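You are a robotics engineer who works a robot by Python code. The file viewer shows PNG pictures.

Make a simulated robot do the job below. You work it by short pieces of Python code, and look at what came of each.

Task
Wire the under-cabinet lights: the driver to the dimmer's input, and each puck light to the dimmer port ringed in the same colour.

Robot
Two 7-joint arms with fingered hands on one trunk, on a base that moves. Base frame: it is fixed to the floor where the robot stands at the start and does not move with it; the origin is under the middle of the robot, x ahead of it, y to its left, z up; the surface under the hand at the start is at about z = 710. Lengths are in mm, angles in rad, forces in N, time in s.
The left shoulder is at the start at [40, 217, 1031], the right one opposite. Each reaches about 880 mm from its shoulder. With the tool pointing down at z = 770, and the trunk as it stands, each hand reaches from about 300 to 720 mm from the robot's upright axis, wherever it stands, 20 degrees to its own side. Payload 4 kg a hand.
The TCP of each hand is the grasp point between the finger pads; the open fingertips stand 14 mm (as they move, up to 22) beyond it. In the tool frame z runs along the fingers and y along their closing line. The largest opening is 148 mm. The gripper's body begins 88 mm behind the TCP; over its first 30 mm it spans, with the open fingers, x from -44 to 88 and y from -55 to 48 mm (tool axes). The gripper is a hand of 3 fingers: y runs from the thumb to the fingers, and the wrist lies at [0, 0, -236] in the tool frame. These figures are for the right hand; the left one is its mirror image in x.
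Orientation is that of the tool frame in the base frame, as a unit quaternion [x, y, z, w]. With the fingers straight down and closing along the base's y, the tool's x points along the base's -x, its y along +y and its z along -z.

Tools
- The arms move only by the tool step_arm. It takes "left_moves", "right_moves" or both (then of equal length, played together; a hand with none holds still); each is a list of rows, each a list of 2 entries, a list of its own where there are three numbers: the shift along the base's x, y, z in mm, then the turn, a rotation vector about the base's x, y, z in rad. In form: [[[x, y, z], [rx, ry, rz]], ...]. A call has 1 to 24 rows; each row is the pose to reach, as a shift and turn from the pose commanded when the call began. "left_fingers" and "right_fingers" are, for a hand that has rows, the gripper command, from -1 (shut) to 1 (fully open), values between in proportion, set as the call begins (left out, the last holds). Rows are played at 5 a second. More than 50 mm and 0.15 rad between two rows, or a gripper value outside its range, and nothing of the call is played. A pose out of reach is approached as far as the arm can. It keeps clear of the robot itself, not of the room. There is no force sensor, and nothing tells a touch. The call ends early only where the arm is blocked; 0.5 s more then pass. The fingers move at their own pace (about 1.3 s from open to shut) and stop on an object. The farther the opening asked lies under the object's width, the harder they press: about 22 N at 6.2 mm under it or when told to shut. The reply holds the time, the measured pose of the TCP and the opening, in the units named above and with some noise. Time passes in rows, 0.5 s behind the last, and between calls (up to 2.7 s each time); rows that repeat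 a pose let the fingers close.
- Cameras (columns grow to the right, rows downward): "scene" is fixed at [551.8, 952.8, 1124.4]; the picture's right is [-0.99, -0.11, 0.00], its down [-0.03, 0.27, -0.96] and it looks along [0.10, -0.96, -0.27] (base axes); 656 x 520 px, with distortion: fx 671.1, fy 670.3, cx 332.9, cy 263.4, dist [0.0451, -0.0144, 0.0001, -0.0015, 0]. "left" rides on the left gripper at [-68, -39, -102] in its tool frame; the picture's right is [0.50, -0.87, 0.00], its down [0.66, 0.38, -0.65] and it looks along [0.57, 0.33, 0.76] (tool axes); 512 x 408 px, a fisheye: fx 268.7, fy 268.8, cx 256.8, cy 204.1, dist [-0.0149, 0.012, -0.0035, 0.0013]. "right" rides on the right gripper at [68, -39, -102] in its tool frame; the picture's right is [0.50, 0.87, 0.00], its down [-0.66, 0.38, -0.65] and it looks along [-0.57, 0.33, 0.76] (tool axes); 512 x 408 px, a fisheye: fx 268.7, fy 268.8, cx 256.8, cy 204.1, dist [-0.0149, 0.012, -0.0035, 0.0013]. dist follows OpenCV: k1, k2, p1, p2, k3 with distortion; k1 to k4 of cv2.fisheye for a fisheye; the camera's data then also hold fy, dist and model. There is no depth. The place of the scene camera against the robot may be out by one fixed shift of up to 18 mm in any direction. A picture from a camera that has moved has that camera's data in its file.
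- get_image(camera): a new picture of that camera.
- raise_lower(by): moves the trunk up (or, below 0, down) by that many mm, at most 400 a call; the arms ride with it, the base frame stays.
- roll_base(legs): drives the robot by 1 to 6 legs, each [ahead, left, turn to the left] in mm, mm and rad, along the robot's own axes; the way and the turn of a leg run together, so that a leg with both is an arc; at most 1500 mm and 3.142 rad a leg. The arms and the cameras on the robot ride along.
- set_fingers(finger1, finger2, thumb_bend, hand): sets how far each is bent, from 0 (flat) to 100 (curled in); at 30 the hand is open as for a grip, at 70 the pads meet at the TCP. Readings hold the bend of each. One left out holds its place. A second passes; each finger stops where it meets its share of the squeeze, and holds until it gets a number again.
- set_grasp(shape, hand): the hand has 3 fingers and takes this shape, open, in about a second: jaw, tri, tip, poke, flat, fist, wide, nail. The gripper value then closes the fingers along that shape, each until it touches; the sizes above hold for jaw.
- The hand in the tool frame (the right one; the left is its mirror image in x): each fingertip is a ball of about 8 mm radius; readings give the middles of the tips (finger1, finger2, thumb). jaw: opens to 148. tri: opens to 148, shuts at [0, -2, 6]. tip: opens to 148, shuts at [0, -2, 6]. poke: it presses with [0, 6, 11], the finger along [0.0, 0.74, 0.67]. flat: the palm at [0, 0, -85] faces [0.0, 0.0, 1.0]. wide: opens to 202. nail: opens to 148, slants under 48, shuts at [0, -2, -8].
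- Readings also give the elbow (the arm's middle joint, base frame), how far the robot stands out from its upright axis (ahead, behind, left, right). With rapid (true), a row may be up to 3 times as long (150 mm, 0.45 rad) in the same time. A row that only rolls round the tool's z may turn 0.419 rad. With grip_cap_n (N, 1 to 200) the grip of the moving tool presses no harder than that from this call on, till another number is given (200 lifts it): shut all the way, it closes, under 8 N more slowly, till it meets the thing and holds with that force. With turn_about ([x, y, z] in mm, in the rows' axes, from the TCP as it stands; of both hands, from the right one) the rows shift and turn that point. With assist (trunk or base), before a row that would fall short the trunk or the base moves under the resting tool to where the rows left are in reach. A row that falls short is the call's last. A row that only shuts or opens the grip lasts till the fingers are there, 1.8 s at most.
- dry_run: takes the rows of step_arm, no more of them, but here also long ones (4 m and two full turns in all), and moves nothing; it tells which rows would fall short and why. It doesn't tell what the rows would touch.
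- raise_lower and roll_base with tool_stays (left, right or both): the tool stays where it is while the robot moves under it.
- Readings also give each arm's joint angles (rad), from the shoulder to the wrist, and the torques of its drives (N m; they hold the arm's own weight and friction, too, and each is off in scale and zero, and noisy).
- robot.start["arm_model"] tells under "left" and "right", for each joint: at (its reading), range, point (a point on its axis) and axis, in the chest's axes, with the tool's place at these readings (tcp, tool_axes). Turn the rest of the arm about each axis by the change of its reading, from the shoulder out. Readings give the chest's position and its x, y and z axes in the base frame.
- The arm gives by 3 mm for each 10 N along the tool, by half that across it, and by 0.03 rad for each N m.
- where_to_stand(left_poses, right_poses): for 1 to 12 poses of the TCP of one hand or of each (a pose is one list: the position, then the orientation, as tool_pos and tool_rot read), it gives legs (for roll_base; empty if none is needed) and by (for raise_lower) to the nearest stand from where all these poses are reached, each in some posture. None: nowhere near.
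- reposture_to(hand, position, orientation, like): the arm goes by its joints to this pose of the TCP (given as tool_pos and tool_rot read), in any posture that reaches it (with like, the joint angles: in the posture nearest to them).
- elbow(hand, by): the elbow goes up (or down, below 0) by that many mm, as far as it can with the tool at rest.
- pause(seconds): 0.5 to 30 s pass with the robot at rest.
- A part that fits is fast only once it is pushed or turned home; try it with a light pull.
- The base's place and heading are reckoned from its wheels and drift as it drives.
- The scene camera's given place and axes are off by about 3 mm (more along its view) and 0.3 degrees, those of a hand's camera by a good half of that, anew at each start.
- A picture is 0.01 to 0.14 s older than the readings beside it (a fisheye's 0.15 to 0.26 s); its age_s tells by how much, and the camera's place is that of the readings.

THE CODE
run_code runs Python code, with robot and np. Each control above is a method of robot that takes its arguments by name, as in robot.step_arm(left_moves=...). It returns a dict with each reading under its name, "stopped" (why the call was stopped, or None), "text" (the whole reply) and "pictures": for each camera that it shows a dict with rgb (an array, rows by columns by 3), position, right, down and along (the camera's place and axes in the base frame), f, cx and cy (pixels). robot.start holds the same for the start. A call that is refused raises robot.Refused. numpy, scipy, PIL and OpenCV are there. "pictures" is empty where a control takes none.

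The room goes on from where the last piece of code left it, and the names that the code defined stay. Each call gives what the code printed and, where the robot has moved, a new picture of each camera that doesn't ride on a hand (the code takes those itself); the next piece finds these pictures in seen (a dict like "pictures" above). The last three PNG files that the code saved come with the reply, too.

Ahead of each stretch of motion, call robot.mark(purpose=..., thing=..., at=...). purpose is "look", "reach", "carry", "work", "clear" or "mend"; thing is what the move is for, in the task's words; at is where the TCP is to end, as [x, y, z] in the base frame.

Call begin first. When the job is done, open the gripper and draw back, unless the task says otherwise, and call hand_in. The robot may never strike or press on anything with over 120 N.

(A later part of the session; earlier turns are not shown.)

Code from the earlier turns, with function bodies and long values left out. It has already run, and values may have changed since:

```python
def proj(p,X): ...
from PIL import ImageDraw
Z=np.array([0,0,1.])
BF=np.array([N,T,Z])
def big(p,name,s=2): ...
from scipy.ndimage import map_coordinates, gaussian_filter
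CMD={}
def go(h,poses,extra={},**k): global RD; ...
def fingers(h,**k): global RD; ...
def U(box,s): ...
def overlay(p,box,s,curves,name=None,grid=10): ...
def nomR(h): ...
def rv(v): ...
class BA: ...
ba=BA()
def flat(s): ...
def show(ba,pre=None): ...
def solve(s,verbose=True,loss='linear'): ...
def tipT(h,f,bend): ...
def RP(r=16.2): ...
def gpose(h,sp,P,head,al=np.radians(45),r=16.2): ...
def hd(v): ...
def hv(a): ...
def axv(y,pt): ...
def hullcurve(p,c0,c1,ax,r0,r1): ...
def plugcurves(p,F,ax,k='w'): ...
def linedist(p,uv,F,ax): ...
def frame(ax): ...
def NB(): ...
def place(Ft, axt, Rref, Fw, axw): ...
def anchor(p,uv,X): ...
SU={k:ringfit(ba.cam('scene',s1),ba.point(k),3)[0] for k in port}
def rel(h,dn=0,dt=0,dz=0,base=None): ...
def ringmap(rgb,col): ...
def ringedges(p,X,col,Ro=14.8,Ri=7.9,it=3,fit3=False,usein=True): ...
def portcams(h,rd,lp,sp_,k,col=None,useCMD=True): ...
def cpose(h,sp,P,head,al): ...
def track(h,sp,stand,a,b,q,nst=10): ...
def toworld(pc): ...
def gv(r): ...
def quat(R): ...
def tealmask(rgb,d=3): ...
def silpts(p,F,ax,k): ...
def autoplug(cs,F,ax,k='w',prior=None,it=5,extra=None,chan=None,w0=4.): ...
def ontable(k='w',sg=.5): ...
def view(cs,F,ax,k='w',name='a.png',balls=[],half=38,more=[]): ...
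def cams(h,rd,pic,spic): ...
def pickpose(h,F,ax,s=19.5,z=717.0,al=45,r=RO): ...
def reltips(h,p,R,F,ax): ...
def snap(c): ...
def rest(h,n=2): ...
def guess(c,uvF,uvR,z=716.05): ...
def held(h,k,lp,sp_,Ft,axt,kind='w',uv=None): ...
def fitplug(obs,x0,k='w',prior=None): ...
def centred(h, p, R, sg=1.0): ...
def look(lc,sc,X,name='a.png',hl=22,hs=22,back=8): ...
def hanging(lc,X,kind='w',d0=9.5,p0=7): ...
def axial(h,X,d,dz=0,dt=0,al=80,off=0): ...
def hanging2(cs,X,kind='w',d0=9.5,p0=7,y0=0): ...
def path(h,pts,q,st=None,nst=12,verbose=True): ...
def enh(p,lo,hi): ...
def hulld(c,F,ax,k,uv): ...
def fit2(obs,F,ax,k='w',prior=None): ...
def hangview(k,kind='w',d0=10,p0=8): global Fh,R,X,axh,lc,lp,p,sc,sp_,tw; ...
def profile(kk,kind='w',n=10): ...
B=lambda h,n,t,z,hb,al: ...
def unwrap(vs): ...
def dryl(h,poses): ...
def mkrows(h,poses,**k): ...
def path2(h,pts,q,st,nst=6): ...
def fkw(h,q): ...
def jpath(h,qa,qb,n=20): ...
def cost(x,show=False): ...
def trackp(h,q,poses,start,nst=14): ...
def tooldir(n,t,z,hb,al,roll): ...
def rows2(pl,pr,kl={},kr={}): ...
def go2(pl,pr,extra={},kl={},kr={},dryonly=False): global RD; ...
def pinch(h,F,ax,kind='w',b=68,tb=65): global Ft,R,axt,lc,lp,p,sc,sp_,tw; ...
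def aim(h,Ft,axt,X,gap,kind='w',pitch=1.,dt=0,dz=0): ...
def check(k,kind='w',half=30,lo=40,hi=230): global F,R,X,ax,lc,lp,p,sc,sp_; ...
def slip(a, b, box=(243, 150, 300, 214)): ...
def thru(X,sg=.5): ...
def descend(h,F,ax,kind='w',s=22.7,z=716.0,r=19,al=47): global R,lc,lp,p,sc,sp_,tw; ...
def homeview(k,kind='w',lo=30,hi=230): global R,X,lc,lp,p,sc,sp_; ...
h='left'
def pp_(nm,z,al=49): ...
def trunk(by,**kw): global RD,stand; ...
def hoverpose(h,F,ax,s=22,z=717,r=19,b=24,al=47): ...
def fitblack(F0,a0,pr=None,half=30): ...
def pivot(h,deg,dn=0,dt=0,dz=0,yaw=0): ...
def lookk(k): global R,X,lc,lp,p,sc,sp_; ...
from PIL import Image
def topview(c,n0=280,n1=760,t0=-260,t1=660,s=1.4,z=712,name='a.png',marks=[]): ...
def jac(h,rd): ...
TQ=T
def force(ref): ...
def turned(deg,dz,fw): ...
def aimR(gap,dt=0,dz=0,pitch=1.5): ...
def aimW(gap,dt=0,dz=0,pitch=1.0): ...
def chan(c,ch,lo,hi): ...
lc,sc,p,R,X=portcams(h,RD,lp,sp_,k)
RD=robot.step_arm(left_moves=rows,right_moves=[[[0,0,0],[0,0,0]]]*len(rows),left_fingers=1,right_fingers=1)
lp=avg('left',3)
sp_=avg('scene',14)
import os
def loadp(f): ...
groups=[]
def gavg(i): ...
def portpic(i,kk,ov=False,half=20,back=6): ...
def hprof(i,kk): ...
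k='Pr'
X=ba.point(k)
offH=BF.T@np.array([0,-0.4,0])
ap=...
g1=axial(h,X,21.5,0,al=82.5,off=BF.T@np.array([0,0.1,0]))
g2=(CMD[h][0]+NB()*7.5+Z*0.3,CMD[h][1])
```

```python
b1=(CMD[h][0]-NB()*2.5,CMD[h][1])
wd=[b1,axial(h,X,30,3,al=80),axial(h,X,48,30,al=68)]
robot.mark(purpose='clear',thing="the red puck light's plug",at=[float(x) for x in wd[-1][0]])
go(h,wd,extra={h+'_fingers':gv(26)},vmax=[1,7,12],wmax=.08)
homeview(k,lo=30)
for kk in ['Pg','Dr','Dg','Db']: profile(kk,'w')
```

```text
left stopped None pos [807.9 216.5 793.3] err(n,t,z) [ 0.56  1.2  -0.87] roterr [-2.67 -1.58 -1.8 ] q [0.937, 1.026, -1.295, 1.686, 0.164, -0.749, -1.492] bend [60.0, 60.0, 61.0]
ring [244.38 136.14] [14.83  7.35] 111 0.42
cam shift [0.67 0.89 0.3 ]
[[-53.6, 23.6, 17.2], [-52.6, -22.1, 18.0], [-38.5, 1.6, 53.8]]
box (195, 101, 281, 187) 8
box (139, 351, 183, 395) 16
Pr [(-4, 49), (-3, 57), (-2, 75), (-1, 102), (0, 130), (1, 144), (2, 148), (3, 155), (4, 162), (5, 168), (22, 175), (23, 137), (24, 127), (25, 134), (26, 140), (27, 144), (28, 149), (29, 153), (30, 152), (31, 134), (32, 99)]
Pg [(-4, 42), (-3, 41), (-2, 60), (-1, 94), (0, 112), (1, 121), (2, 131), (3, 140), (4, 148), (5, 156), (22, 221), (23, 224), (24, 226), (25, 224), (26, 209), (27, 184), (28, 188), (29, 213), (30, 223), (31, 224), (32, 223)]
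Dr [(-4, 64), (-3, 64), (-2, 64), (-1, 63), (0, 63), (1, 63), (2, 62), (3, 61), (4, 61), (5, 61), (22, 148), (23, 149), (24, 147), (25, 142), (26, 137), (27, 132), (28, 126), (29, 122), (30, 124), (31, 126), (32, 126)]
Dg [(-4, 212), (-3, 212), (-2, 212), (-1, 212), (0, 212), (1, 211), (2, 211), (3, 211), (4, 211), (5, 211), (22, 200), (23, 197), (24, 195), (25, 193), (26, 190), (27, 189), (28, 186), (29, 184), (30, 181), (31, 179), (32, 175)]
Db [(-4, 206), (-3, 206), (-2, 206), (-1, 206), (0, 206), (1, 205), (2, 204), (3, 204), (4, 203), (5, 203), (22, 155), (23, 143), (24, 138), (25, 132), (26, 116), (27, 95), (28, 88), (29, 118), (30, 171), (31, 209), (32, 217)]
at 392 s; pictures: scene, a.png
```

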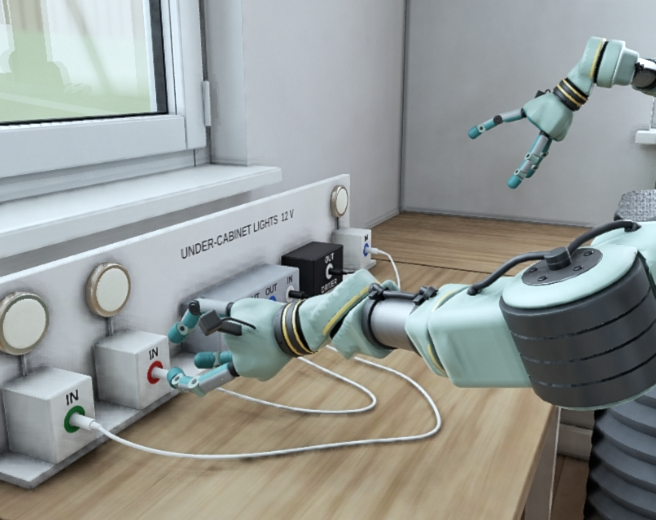

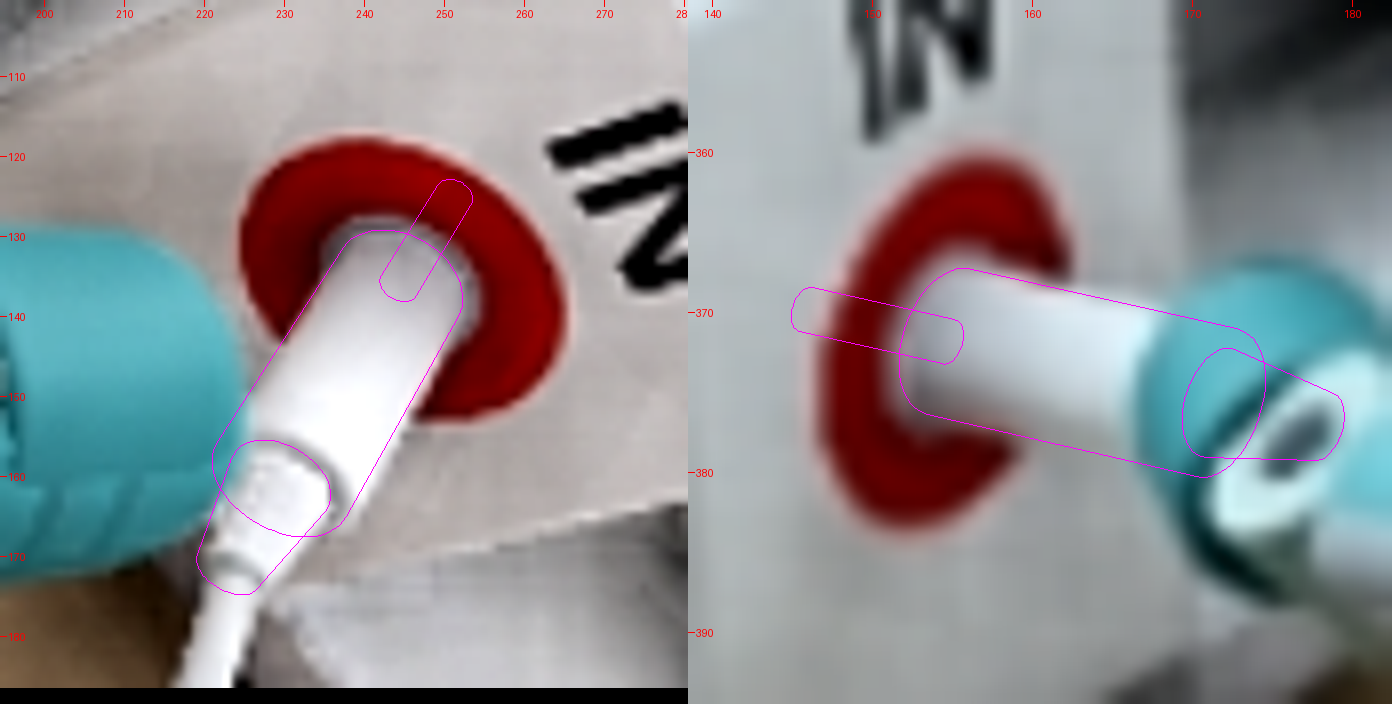

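```python
for kk in ['Din','Drv','Db']:
    Xk=ba.point(kk); print(kk,[(i,g[0][:1],(BF@(np.mean(g[2],0)-Xk)).round(0).astype(int).tolist()) for i,g in enumerate(groups) if np.linalg.norm(np.mean(g[2],0)-Xk)<(260) and i>=86])
```

```text
Din [(89, 'l', [-95, 68, 100]), (90, 'l', [-90, 67, 102]), (91, 'l', [-85, 67, 104]), (92, 'l', [-85, 67, 104]), (93, 'l', [-105, 69, 91]), (94, 'l', [-103, 68, 93]), (95, 'l', [-104, 66, 91]), (96, 'l', [-104, 66, 91]), (97, 'l', [-104, 66, 91]), (98, 'l', [-108, 67, 92]), (100, 'l', [-218, 56, 75]), (101, 'l', [-236, 66, 71]), (105, 'l', [-95, 72, 110]), (110, 'l', [-111, 70, 101]), (111, 'l', [-99, 68, 103]), (112, 'l', [-95, 69, 104]), (113, 'l', [-90, 71, 101]), (114, 'l', [-84, 70, 100]), (115, 'l', [-84, 70, 100]), (116, 'l', [-84, 70, 100]), (117, 'l', [-81, 73, 104]), (118, 'l', [-87, 71, 101]), (133, 'l', [-212, -78, 124]), (134, 'l', [-88, -85, 116]), (135, 'l', [-84, -86, 114]), (136, 'l', [-84, -86, 114]), (137, 'l', [-92, -85, 111]), (138, 'l', [-110, -84, 99]), (139, 'l', [-104, -86, 98]), (140, 'l', [-100, -83, 101]), (141, 'l', [-96, -82, 102]), (142, 'l', [-95, -81, 105]), (143, 'l', [-90, -80, 109]), (144, 'l', [-94, -81, 107]), (151, 'l', [-95, 182, 114]), (152, 'l', [-95, 180, 111]), (153, 'l', [-87, 181, 111]), (154, 'l', [-91, 179, 108]), (155, 'l', [-91, 179, 108]), (156, 'l', [-92, 177, 108]), (157, 'l', [-91, 179, 108]), (158, 'l', [-144, 185, 57]), (159, 'l', [-145, 184, 52]), (160, 'l', [-145, 184, 52]), (161, 'l', [-136, 182, 52]), (162, 'l', [-128, 185, 54]), (163, 'l', [-128, 184, 53]), (164, 'l', [-127, 183, 52]), (165, 'l', [-127, 183, 53]), (166, 'l', [-124, 182, 53])]
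Drv [(90, 'l', [-91, 221, 102]), (91, 'l', [-85, 221, 104]), (92, 'l', [-85, 221, 104]), (114, 'l', [-84, 224, 100]), (115, 'l', [-84, 224, 100]), (116, 'l', [-84, 224, 100]), (133, 'l', [-213, 76, 124]), (134, 'l', [-88, 69, 116]), (135, 'l', [-85, 68, 114]), (136, 'l', [-85, 68, 114]), (137, 'l', [-92, 70, 111]), (138, 'l', [-110, 71, 99]), (139, 'l', [-105, 68, 98]), (140, 'l', [-101, 71, 101]), (141, 'l', [-97, 73, 102]), (142, 'l', [-95, 73, 105]), (143, 'l', [-90, 74, 109]), (144, 'l', [-94, 73, 107])]
Db [(89, 'l', [-95, 7, 100]), (90, 'l', [-90, 6, 102]), (91, 'l', [-84, 6, 104]), (92, 'l', [-84, 6, 104]), (93, 'l', [-105, 8, 91]), (94, 'l', [-103, 7, 93]), (95, 'l', [-104, 5, 91]), (96, 'l', [-104, 5, 91]), (97, 'l', [-104, 5, 91]), (98, 'l', [-108, 6, 92]), (99, 'l', [-243, 35, 74]), (100, 'l', [-218, -5, 75]), (101, 'l', [-236, 5, 71]), (102, 'l', [-249, 11, 71]), (105, 'l', [-95, 11, 110]), (110, 'l', [-110, 9, 101]), (111, 'l', [-99, 7, 103]), (112, 'l', [-95, 8, 104]), (113, 'l', [-90, 10, 101]), (114, 'l', [-84, 9, 100]), (115, 'l', [-84, 9, 100]), (116, 'l', [-84, 9, 100]), (117, 'l', [-80, 12, 104]), (118, 'l', [-87, 10, 101]), (134, 'l', [-88, -146, 116]), (135, 'l', [-84, -147, 114]), (136, 'l', [-84, -147, 114]), (137, 'l', [-91, -146, 111]), (138, 'l', [-110, -145, 99]), (139, 'l', [-104, -148, 98]), (140, 'l', [-100, -144, 101]), (141, 'l', [-96, -143, 102]), (142, 'l', [-95, -142, 105]), (143, 'l', [-90, -141, 109]), (144, 'l', [-94, -142, 107]), (151, 'l', [-94, 121, 114]), (152, 'l', [-95, 119, 111]), (153, 'l', [-86, 120, 111]), (154, 'l', [-91, 118, 108]), (155, 'l', [-91, 118, 108]), (156, 'l', [-92, 116, 108]), (157, 'l', [-91, 118, 108]), (158, 'l', [-144, 124, 57]), (159, 'l', [-144, 123, 52]), (160, 'l', [-145, 123, 52]), (161, 'l', [-136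, 121, 52]), (162, 'l', [-128, 124, 54]), (163, 'l', [-128, 123, 53]), (164, 'l', [-127, 122, 52]), (165, 'l', [-127, 122, 53]), (166, 'l', [-124, 121, 53])]
at 392 s; pictures: none, as the robot has not moved
```

```python
def ppic(i,kk,kind,ov,half=19,back=8,lo=0,hi=200):
    c=gavg(i); Xk=ba.point(kk); col={'Din':'w','Drv':'w'}.get(kk,kk[1])
    try:
        uv,rr,n_,sd=ringedges(c,Xk,col,it=5,usein=col!='w'); c=anchor(c,uv,Xk)
    except Exception as e: print('ring fail',i,e); rr=n_=None
    u=proj(c,Xk-NB()*back); hp=int(half*c['f']/np.linalg.norm(Xk-c['position'])); box=(int(u[0])-hp,int(u[1])-hp,int(u[0])+hp,int(u[1])+hp)
    im=overlay(enh(c,lo,hi),box,8,plugcurves(c,Xk,NB(),kind) if ov else []).resize((480,480)); ImageDraw.Draw(im).text((5,465),f'{i} {kk} {rr} {n_}',fill=(255,255,0)); return im
L=[(118,'Din','k'),(139,'Din','k'),(153,'Din','k'),(144,'Drv','k')]
W=Image.new('RGB',(1920,960))
for j,(i,kk,kind) in enumerate(L):
    W.paste(ppic(i,kk,kind,False),(480*j,0)); W.paste(ppic(i,kk,kind,True),(480*j,480))
W.save('a.png')
L=[(143,'Drv','k'),(117,'Din','k'),(111,'Db','w'),(85,'Pb','w')]
W=Image.new('RGB',(1920,960))
for j,(i,kk,kind) in enumerate(L):
    W.paste(ppic(i,kk,kind,False,hi=230),(480*j,0)); W.paste(ppic(i,kk,kind,True,hi=230),(480*j,480))
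W.save('b.png')
```

```text
numpy/_core/_methods.py:222: RuntimeWarning: Degrees of freedom <= 0 for slice
  ret = _var(a, axis=axis, dtype=dtype, out=out, ddof=ddof,
numpy/_core/_methods.py:180: RuntimeWarning: invalid value encountered in divide
  arrmean = um.true_divide(arrmean, div, out=arrmean,
numpy/_core/_methods.py:214: RuntimeWarning: invalid value encountered in scalar divide
  ret = ret.dtype.type(ret / rcount)
at 392 s; pictures: a.png, b.png
```

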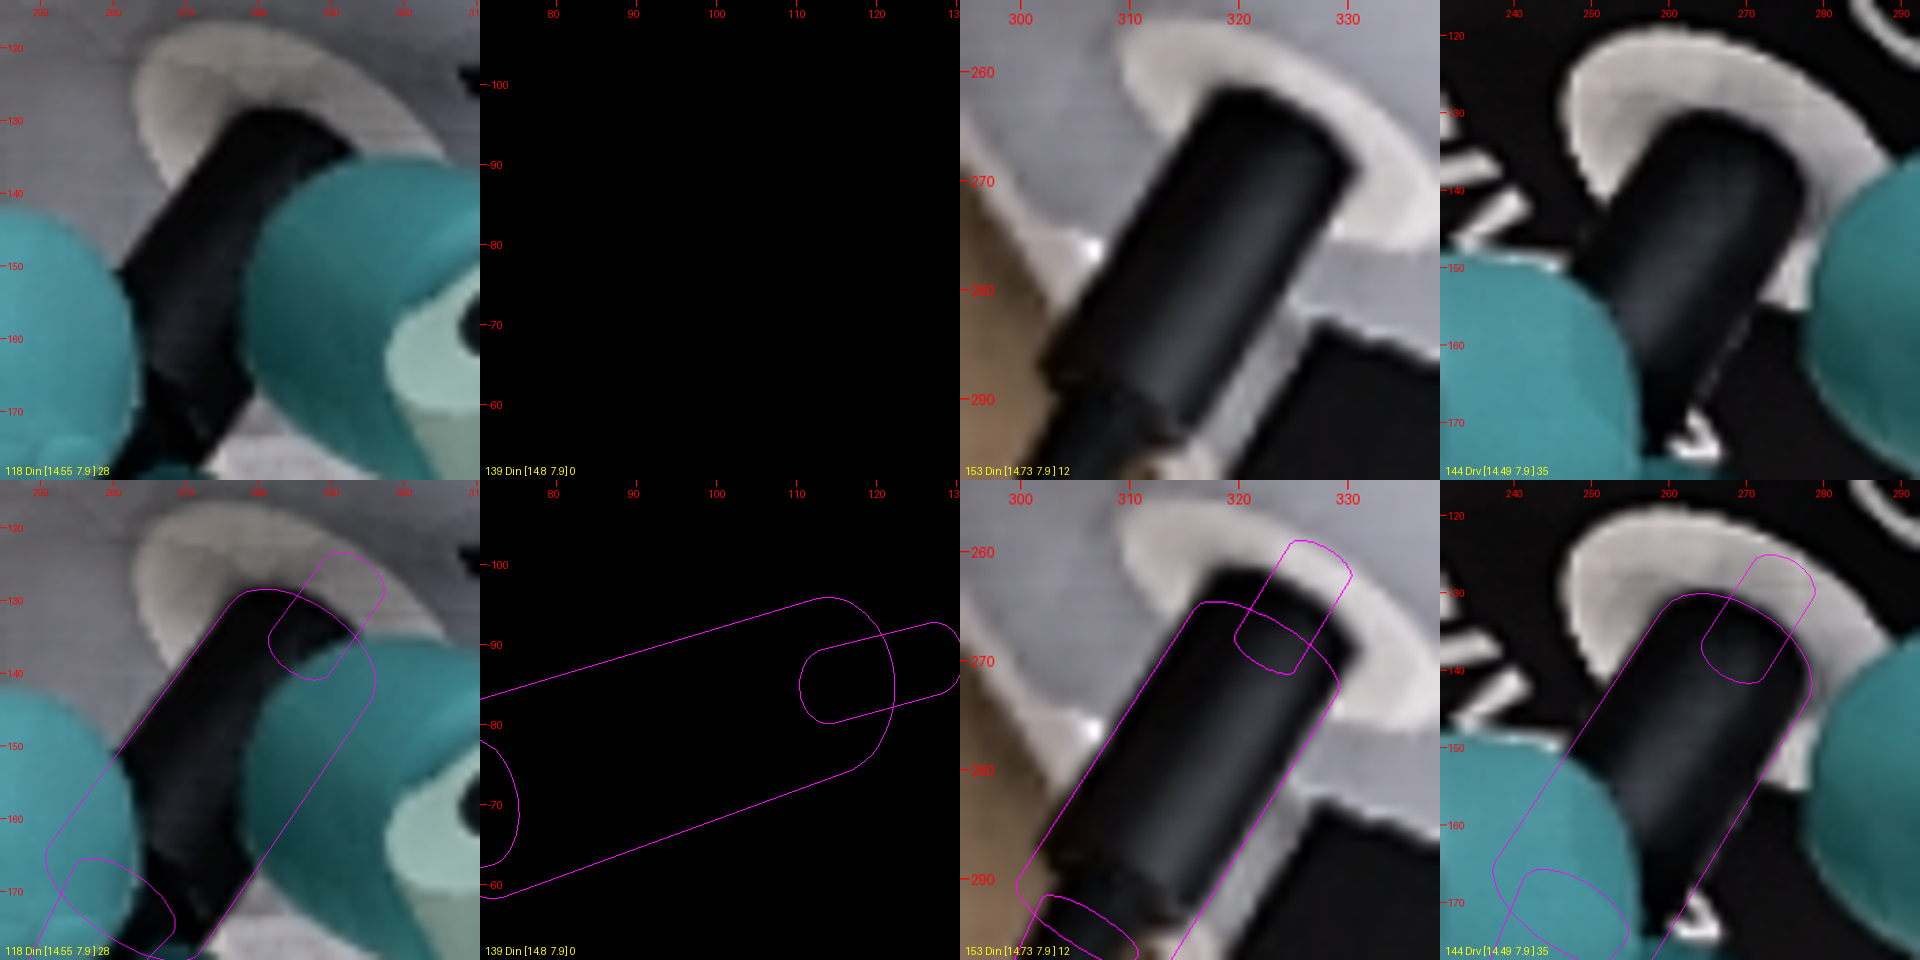

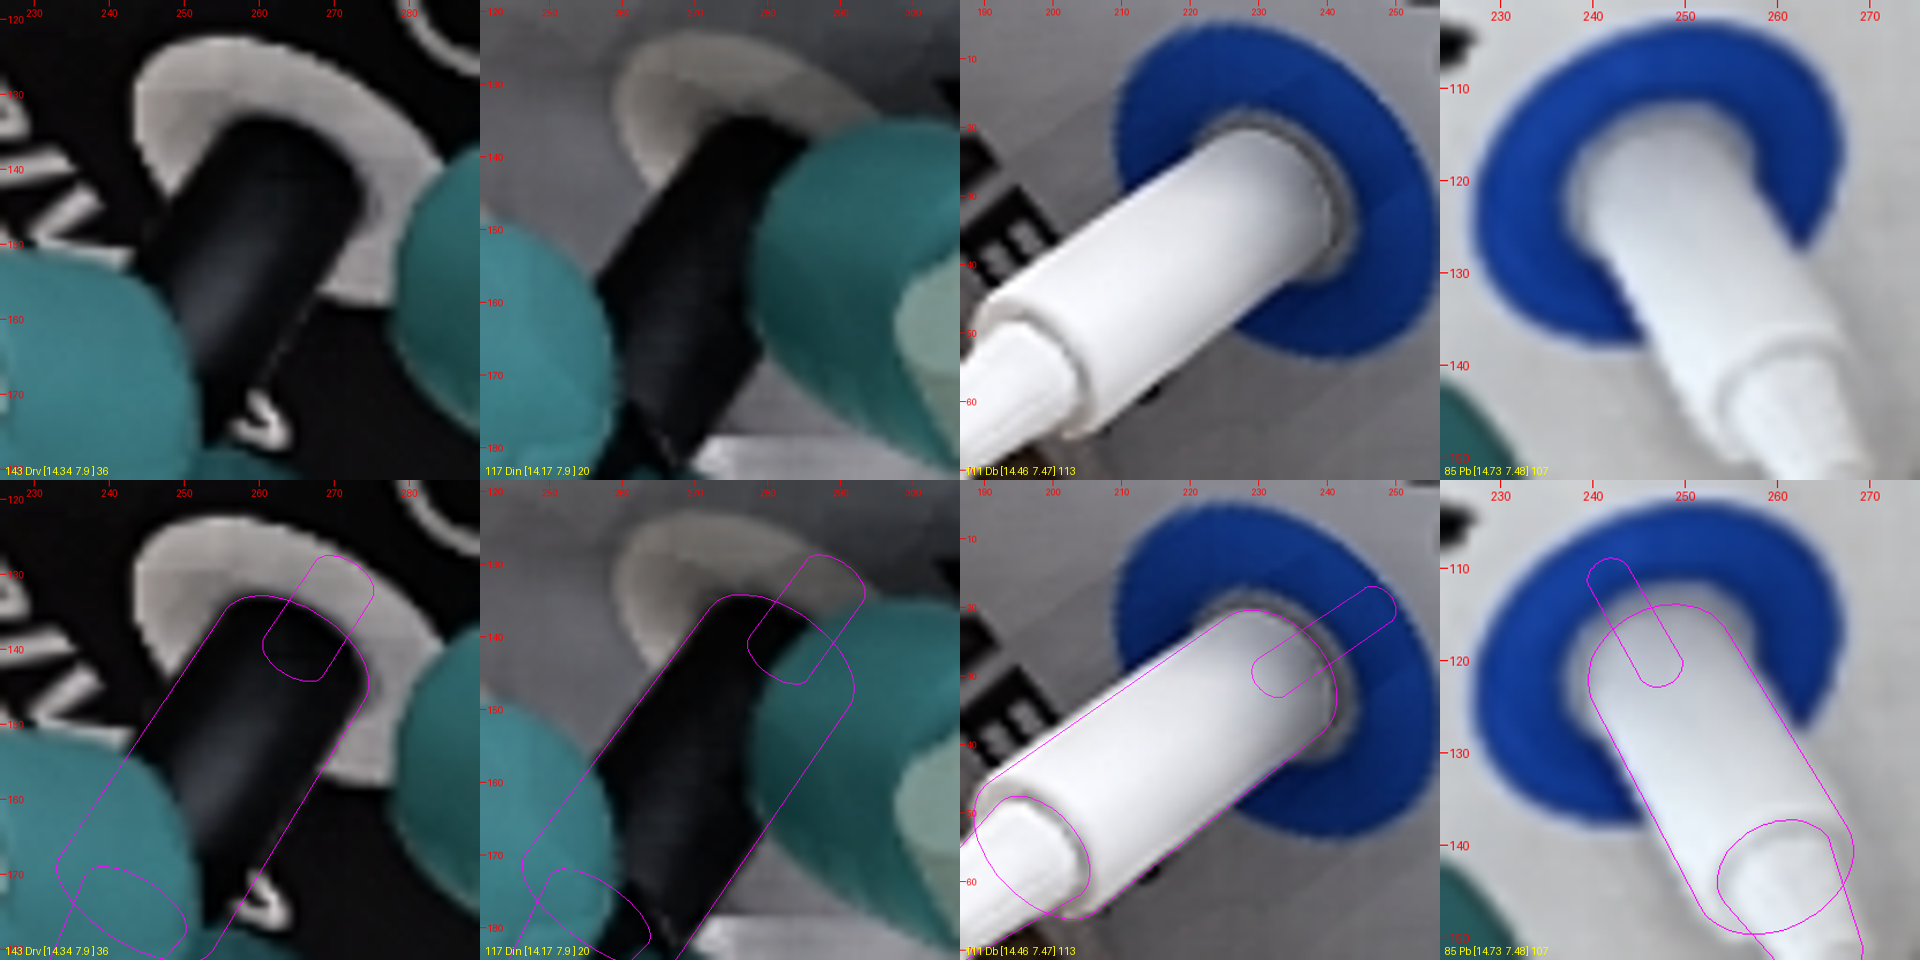

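```python
lcPr=lc
fin=[B(h,610,470,860,0,55),B(h,450,470,950,0,45)]
robot.mark(purpose='clear',thing='the wired under-cabinet lights',at=[float(x) for x in fin[-1][0]])
go(h,[fin[0]],vmax=25,wmax=.08) if False else None
rows=mkrows(h,fin,vmax=[25,32],wmax=.08); print(len(rows))
# reference measurement of the re-pressed plug
Xk=ba.point('Pr'); ds=np.arange(-5,40,.1); c=lcPr; v_=c['position']-Xk; v_=v_-NB()*(v_@NB()); e=v_/np.linalg.norm(v_); e2=np.cross(NB(),e); g=c['rgb'].astype(float).mean(2)
for rr,rng,mode in[(5.75,(-1.0,5),'rise'),(4.3,(22,31),'dip')]:
    v=np.mean([map_coordinates(g,proj(c,Xk+(e*np.cos(an)+e2*np.sin(an))*rr-ds[:,None]*NB())[:,::-1].T,order=3) for an in np.radians([-25,-12,0,12,25])],0); m=(ds>rng[0])&(ds<rng[1])
    print(mode,round(ds[np.argmax(np.where(m,np.gradient(v),-1e9))] if mode=='rise' else ds[np.argmin(np.where(m,v,1e9))],1))
print([(BF@(p+R@np.array(t_)-X)).round(1).tolist() for t_ in RD[h+'_fingertips']])
```

```text
13
rise -0.0
dip 26.2
[[-53.6, 23.6, 17.2], [-52.6, -22.1, 18.0], [-38.5, 1.6, 53.8]]
at 392 s; pictures: none, as the robot has not moved
```

```python
fs=sorted([f for f in os.listdir('pics') if f.endswith('_scene.png')],key=lambda f:int(f.split('_')[0]))
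sel=[f for f in fs if 2960<int(f.split('_')[0])<3060]; print(sel[0],sel[-1],len(sel))
ps=[loadp(f) for f in sel[:70]]; ref=ps[10]['rgb'].astype(float)
good=[q_ for q_ in ps if np.abs(q_['rgb'].astype(float)-ref).mean()<4]; print(len(good))
S0=dict(sp_); S0['rgb']=np.mean([q_['rgb'] for q_ in good],0).round().astype(np.uint8); S0c=ba.cam('scene',S0)
def rect(c,Xk,d0=-12,d1=44,w=17,s=22):
    v_=c['position']-Xk; v_=v_-NB()*(v_@NB()); e=v_/np.linalg.norm(v_); e2=np.cross(NB(),e); e2*=np.sign(e2[2])
    dd,ll=np.meshgrid(np.arange(d0,d1,1/s),np.arange(w,-w,-1/s*2)); P=Xk-dd.ravel()[:,None]*NB()+ll.ravel()[:,None]*e2
    uv=proj(c,P); im=np.stack([map_coordinates(c['rgb'][...,i].astype(float),[uv[:,1],uv[:,0]],order=3) for i in range(3)],1).reshape(*dd.shape,3)
    im=Image.fromarray(np.clip((im-40)*255/200,0,255).astype(np.uint8)); d=ImageDraw.Draw(im)
    for x in(0,24,26,36): d.line([(x-d0)*s,0,(x-d0)*s,30],fill=(255,0,255)); d.line([(x-d0)*s,im.height-30,(x-d0)*s,im.height],fill=(255,0,255))
    return im
ims=[rect(anchor(S0c,SU[kk],ba.point(kk)),ba.point(kk)) for kk in['Dr','Dg','Db']]
W=Image.new('RGB',(ims[0].width,sum(i.height for i in ims))); y=0
for im in ims: W.paste(im,(0,y)); y+=im.height
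W.save('a.png')
ims=[rect(portpic(167,kk)[1],ba.point(kk)) for kk in['Dr','Dg']]+[rect(portpic(181,'Pg')[1],ba.point('Pg'))]
W=Image.new('RGB',(ims[0].width,sum(i.height for i in ims))); y=0
for im in ims: W.paste(im,(0,y)); y+=im.height
W.save('b.png')
```

```text
2961_scene.png 3055_scene.png 87
68
at 392 s; pictures: a.png, b.png
```

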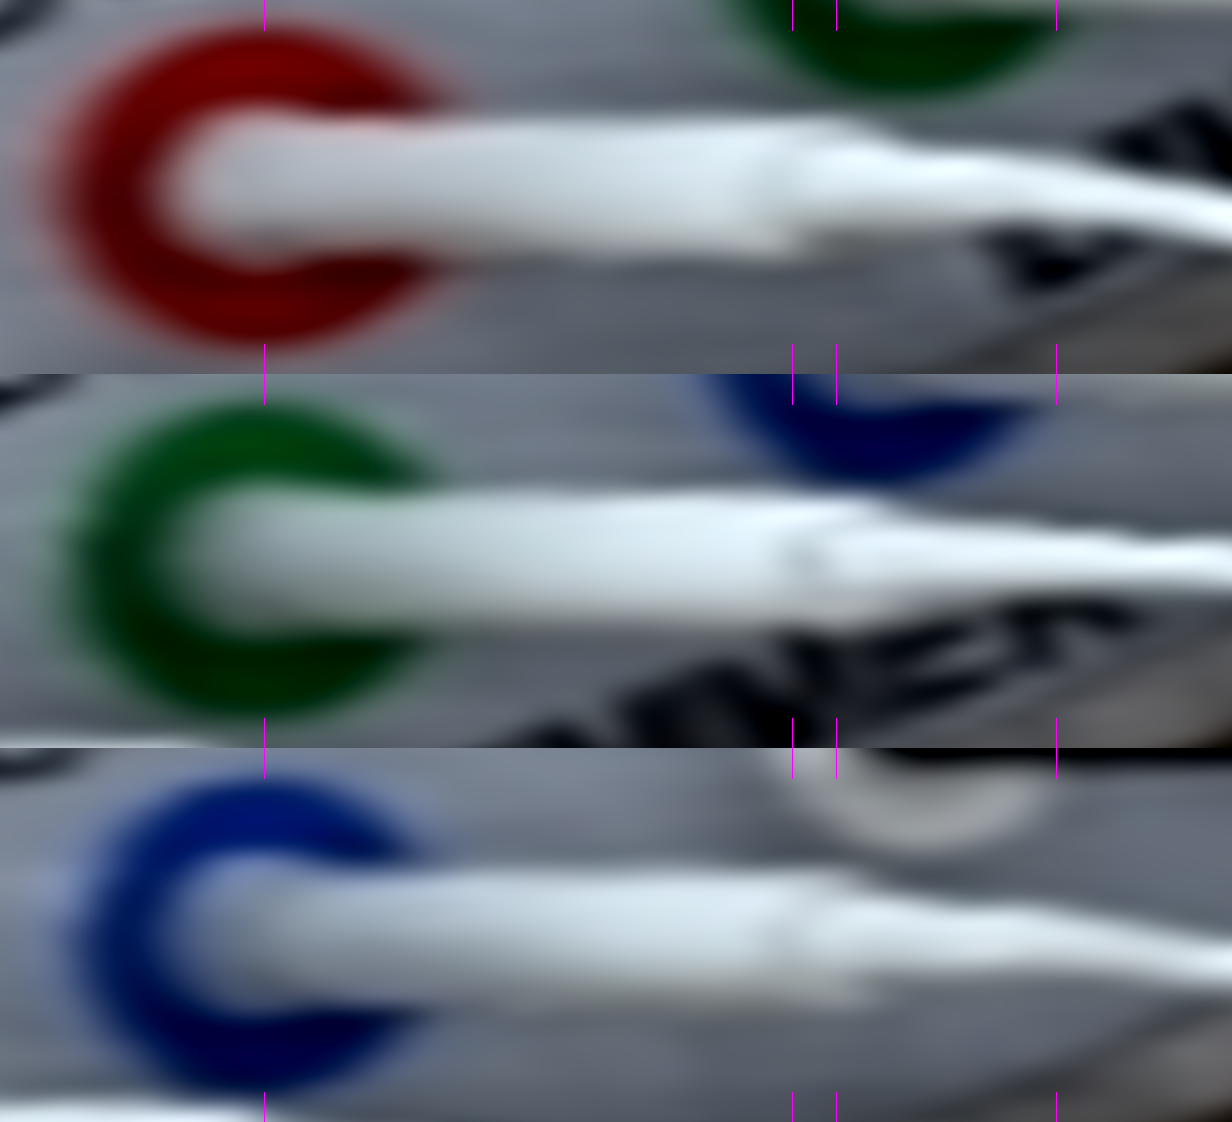

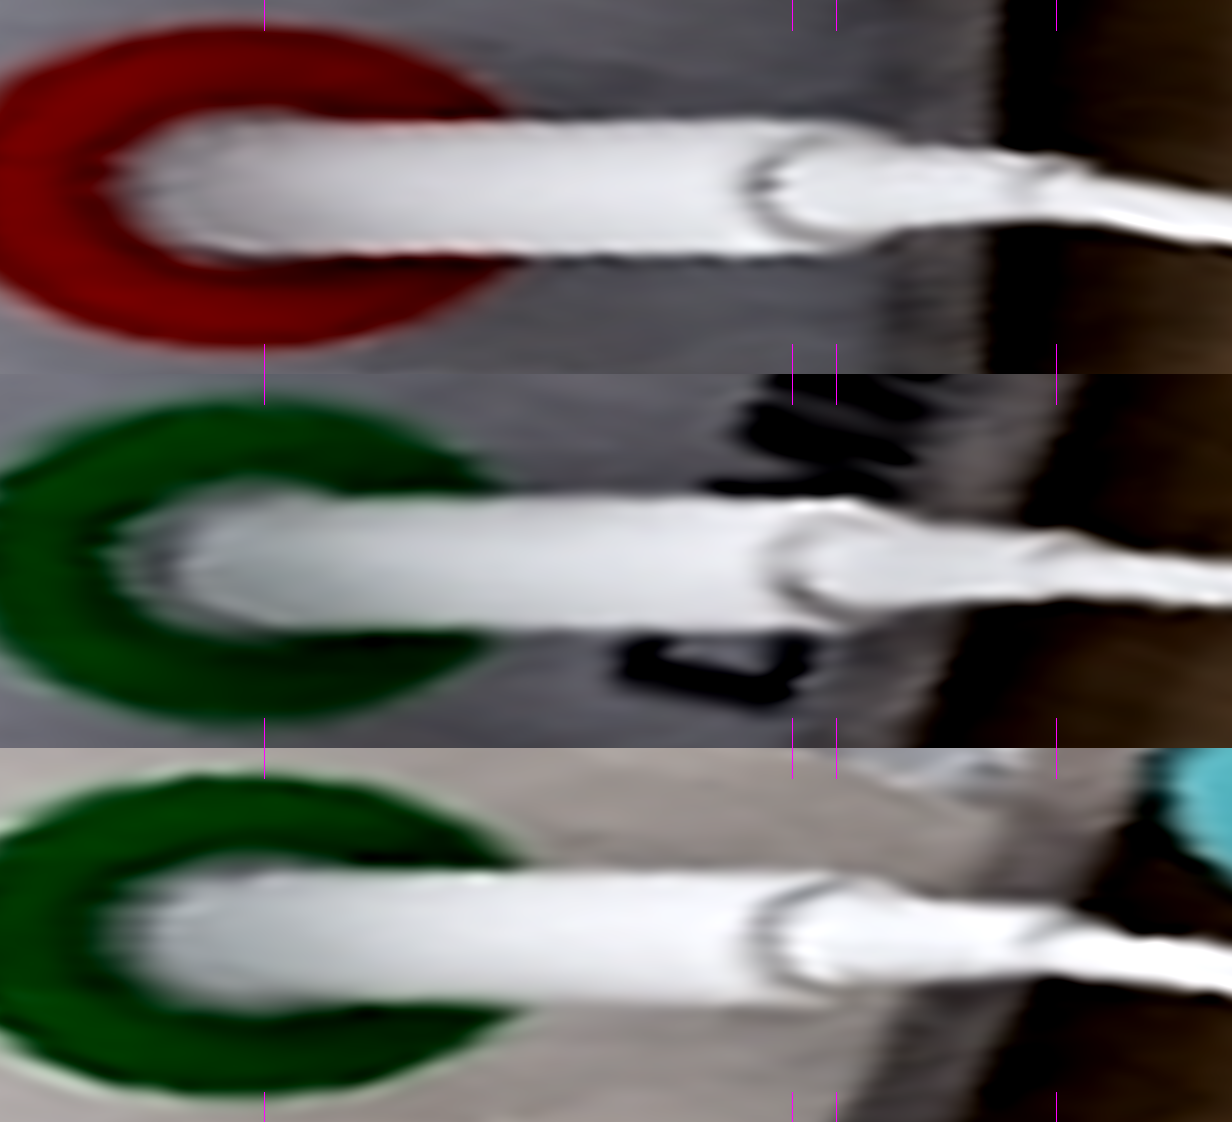

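```python
k='Dg'; X=ba.point(k); offH=BF.T@np.array([0,0.3,-0.3])
ap=[B(h,670,450,825,0,64),B(h,665,345,840,0,62),axial(h,X,66,60,dt=15,al=63),axial(h,X,46,32,al=66,off=offH),axial(h,X,33,10,al=75,off=offH),axial(h,X,22.5,0,al=82.5,off=offH)]
dryl(h,ap+[axial(h,X,15,0,al=82.5)])
vm=[20,36,34,18,9,5]
print(len(mkrows(h,ap,vmax=vm,wmax=.07)))
robot.mark(purpose='mend',thing="the green plug at the dimmer, which stands slightly proud",at=[float(x) for x in ap[-1][0]])
go(h,ap,extra={h+'_fingers':gv(22.5)},vmax=vm,wmax=.07)
print(BF@np.array(RD['left_elbow']))
homeview(k,lo=30); big(lp,'b.png')
```

```text
every row is in reach
19
left stopped None pos [754.7 -10.6 764. ] err(n,t,z) [-0.24 -0.54  1.59] roterr [3.39 0.53 3.17] q [0.894, 0.494, -1.436, 1.522, -0.229, -1.23, -1.054] bend [62.0, 62.0, 62.0]
[327.33 459.   869.9 ]
ring [260.89 150.79] [14.61  7.35] 88 0.54
cam shift [-0.03  0.17 -0.3 ]
[[-24.5, 19.2, -11.0], [-24.8, -18.9, -11.6], [-19.3, -0.5, 22.5]]
box (206, 107, 312, 213) 7
box (239, 296, 277, 334) 18
Dg [(-4, 36), (-3, 30), (-2, 38), (-1, 56), (0, 79), (1, 103), (2, 122), (3, 135), (4, 144), (5, 151), (22, 187), (23, 188), (24, 188), (25, 187), (26, 185), (27, 183), (28, 183), (29, 186), (30, 187), (31, 186), (32, 186)]
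at 396 s; pictures: scene, a.png, b.png
```

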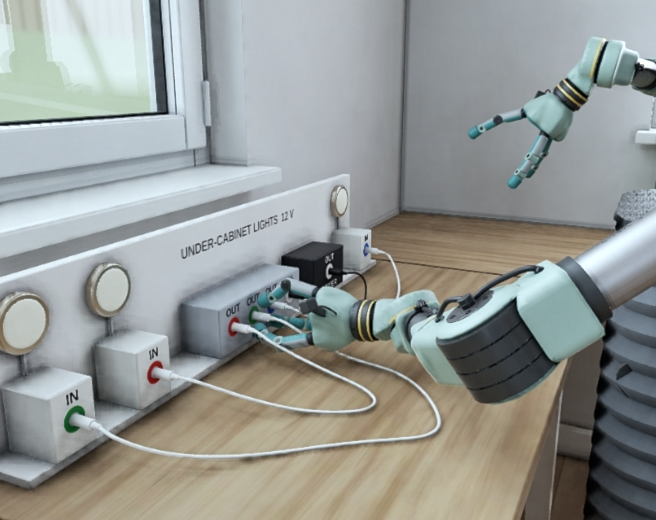

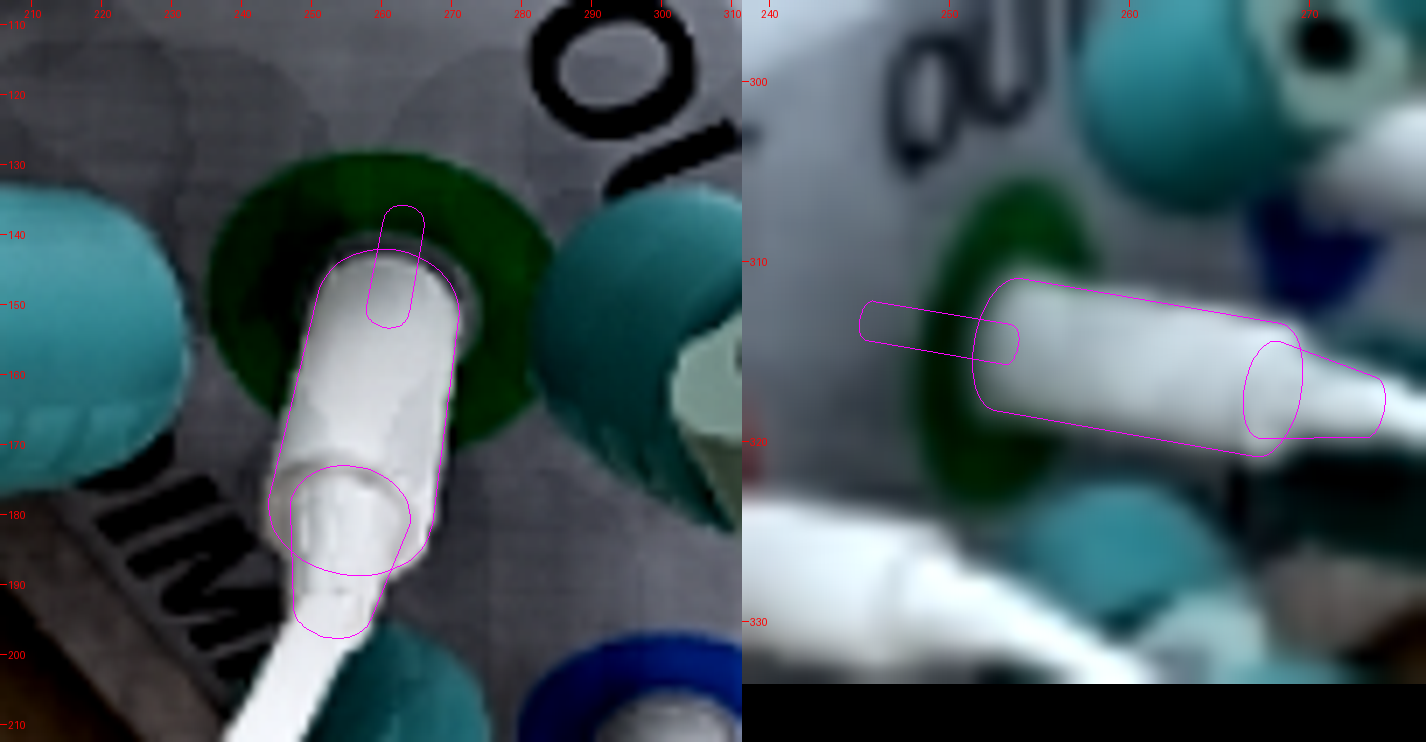

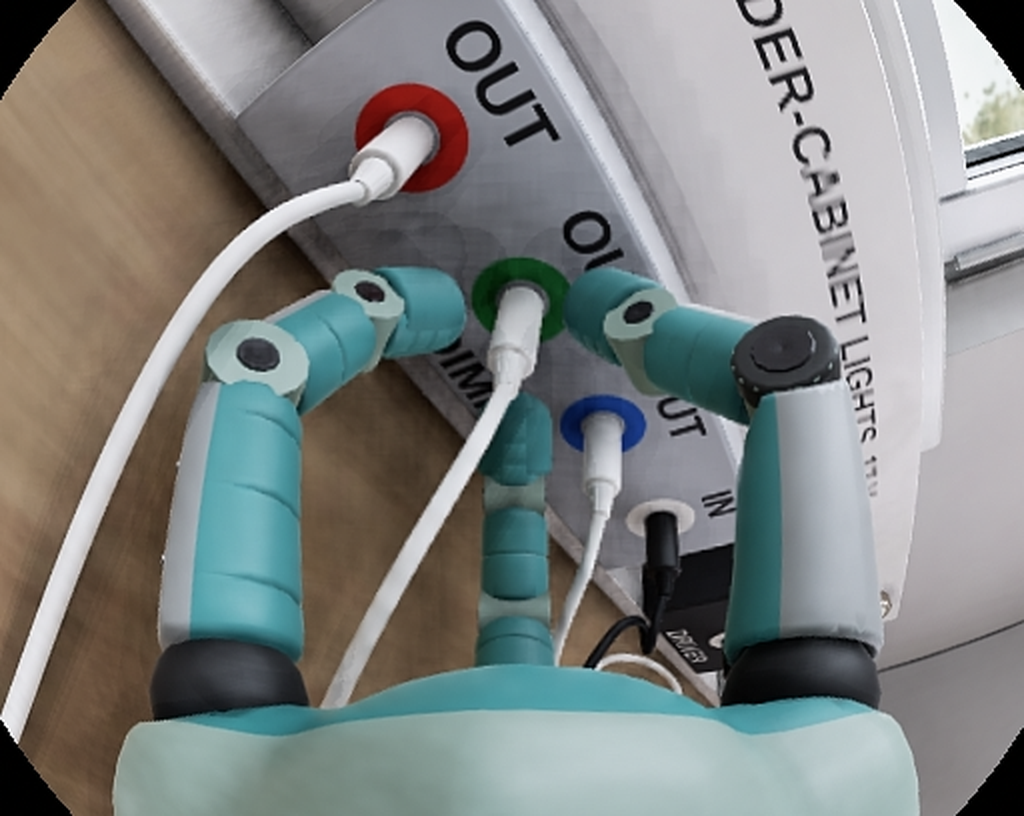

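```python
TQ['free']=RD[h+'_joint torques']
g2=(CMD[h][0]+NB()*7.0,CMD[h][1])
robot.mark(purpose='mend',thing="press the green plug fully home at the dimmer",at=[float(x) for x in g2[0]])
fingers(h,finger1=72.5,finger2=72.5,thumb_bend=70.3)
f0=force(TQ['free']); print(f0)
if np.linalg.norm(f0)<7:
    go(h,[g2],vmax=2.5)
    print(force(TQ['free']))
homeview(k,lo=30)
```

```text
[67.0, 67.0, 70.0] [[-10.6, 6.7, 7.2], [10.9, 6.5, 7.3], [-0.1, -9.3, 5.9]] None
[-0.9 -0.2 -2.4]
left stopped None pos [757.8 -11.8 761.8] err(n,t,z) [-3.92 -0.67 -0.61] roterr [ 4.47 -0.24  1.95] q [0.897, 0.485, -1.438, 1.501, -0.232, -1.215, -1.054] bend [68.0, 68.0, 70.0]
[ 5.6 -0.4 -1.7]
ring [260.24 154.33] [14.43  7.4 ] 29 0.08
cam shift [ 0.2  -0.09  0.58]
[[-17.9, 9.3, -4.5], [-18.4, -11.6, -4.4], [-13.5, -0.2, 11.3]]
box (204, 110, 312, 218) 6
box (239, 296, 277, 334) 18
Dg [(-4, 27), (-3, 22), (-2, 28), (-1, 41), (0, 61), (1, 86), (2, 113), (3, 130), (4, 132), (5, 125), (22, 93), (23, 96), (24, 102), (25, 110), (26, 122), (27, 134), (28, 147), (29, 156), (30, 157), (31, 152), (32, 150)]
at 399 s; pictures: scene, a.png
```

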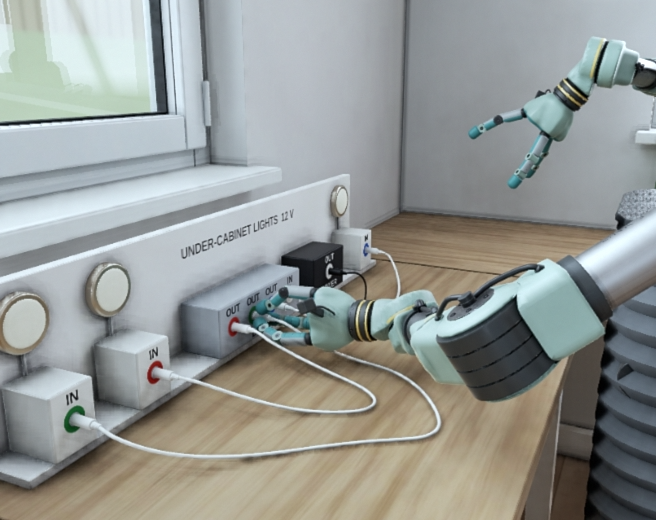

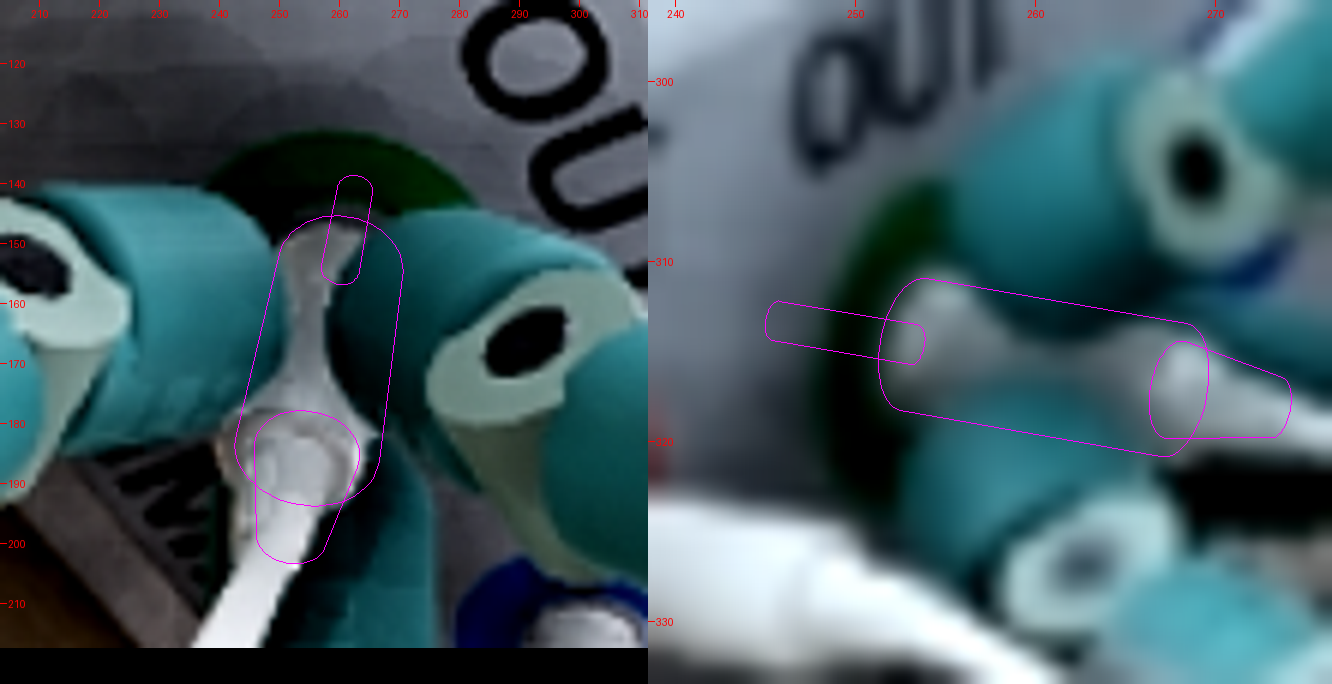

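```python
g3=(CMD[h][0]+Z*2.3+NB()*0.5,CMD[h][1]); g4=(g3[0]+NB()*2.5+Z*0.3,g3[1])
go(h,[g3,g4],vmax=1.3)
print(force(TQ['free']))
homeview(k,lo=20,hi=200)
```

```text
left stopped None pos [758.6 -12.2 764.5] err(n,t,z) [-6.03 -0.79 -0.51] roterr [3.39 0.53 3.17] q [0.902, 0.485, -1.436, 1.501, -0.223, -1.213, -1.061] bend [68.0, 67.0, 70.0]
[11.9 -2.5 -2.1]
ring [258.16 159.49] [16.22  6.99] 16 0.12
cam shift [ 0.52  1.05 -0.12]
[[-16.1, 11.0, -4.0], [-15.6, -10.6, -4.7], [-12.8, 0.4, 11.3]]
box (202, 116, 310, 224) 6
box (239, 296, 277, 334) 18
Dg [(-4, 26), (-3, 21), (-2, 25), (-1, 37), (0, 56), (1, 79), (2, 101), (3, 114), (4, 114), (5, 111), (22, 89), (23, 94), (24, 98), (25, 104), (26, 114), (27, 131), (28, 146), (29, 148), (30, 140), (31, 132), (32, 127)]
at 401 s; pictures: scene, a.png
```

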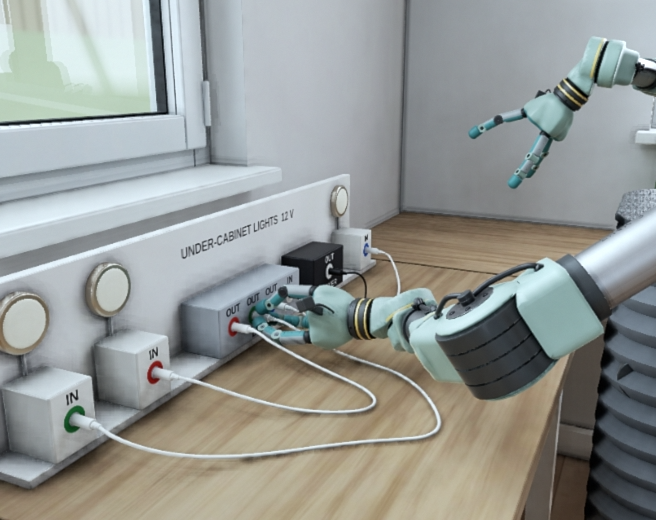

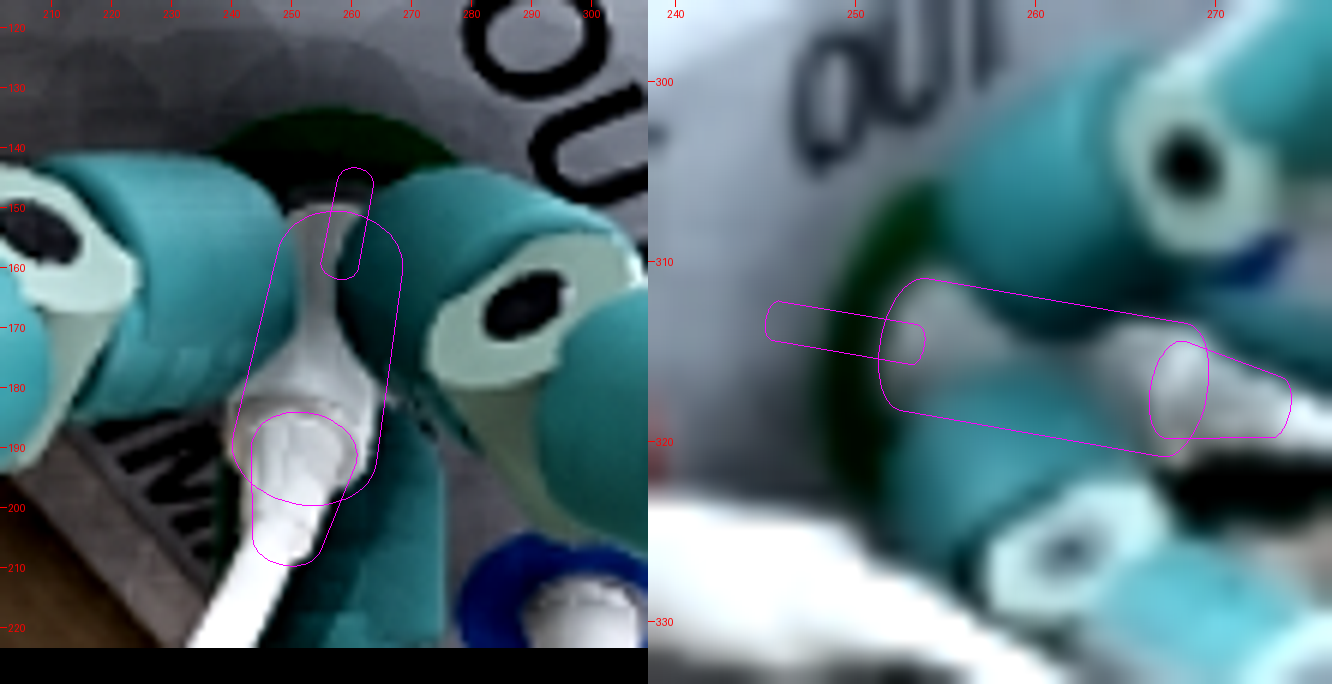

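```python
g5=(CMD[h][0]+Z*1.4+NB()*2.2,CMD[h][1])
go(h,[g5],vmax=1.3)
print(force(TQ['free']))
homeview(k,lo=20,hi=200)
```

```text
left stopped None pos [762.2 -12.6 765. ] err(n,t,z) [-4.7   0.02 -1.41] roterr [7.72 4.37 1.73] q [0.908, 0.483, -1.436, 1.496, -0.222, -1.206, -1.065] bend [68.0, 67.0, 70.0]
[12.8 -2.1 -1.4]
ring [256.19 161.37] [15.51  7.18] 13 0.07
cam shift [-0.32  0.15 -0.87]
[[-13.6, 10.2, -3.5], [-13.5, -10.0, -5.2], [-11.8, 0.1, 11.2]]
box (198, 117, 308, 227) 6
box (239, 296, 277, 334) 18
Dg [(-4, 22), (-3, 17), (-2, 25), (-1, 42), (0, 65), (1, 84), (2, 91), (3, 91), (4, 90), (5, 88), (22, 149), (23, 154), (24, 157), (25, 155), (26, 151), (27, 156), (28, 166), (29, 169), (30, 164), (31, 157), (32, 153)]
at 402 s; pictures: scene, a.png
```

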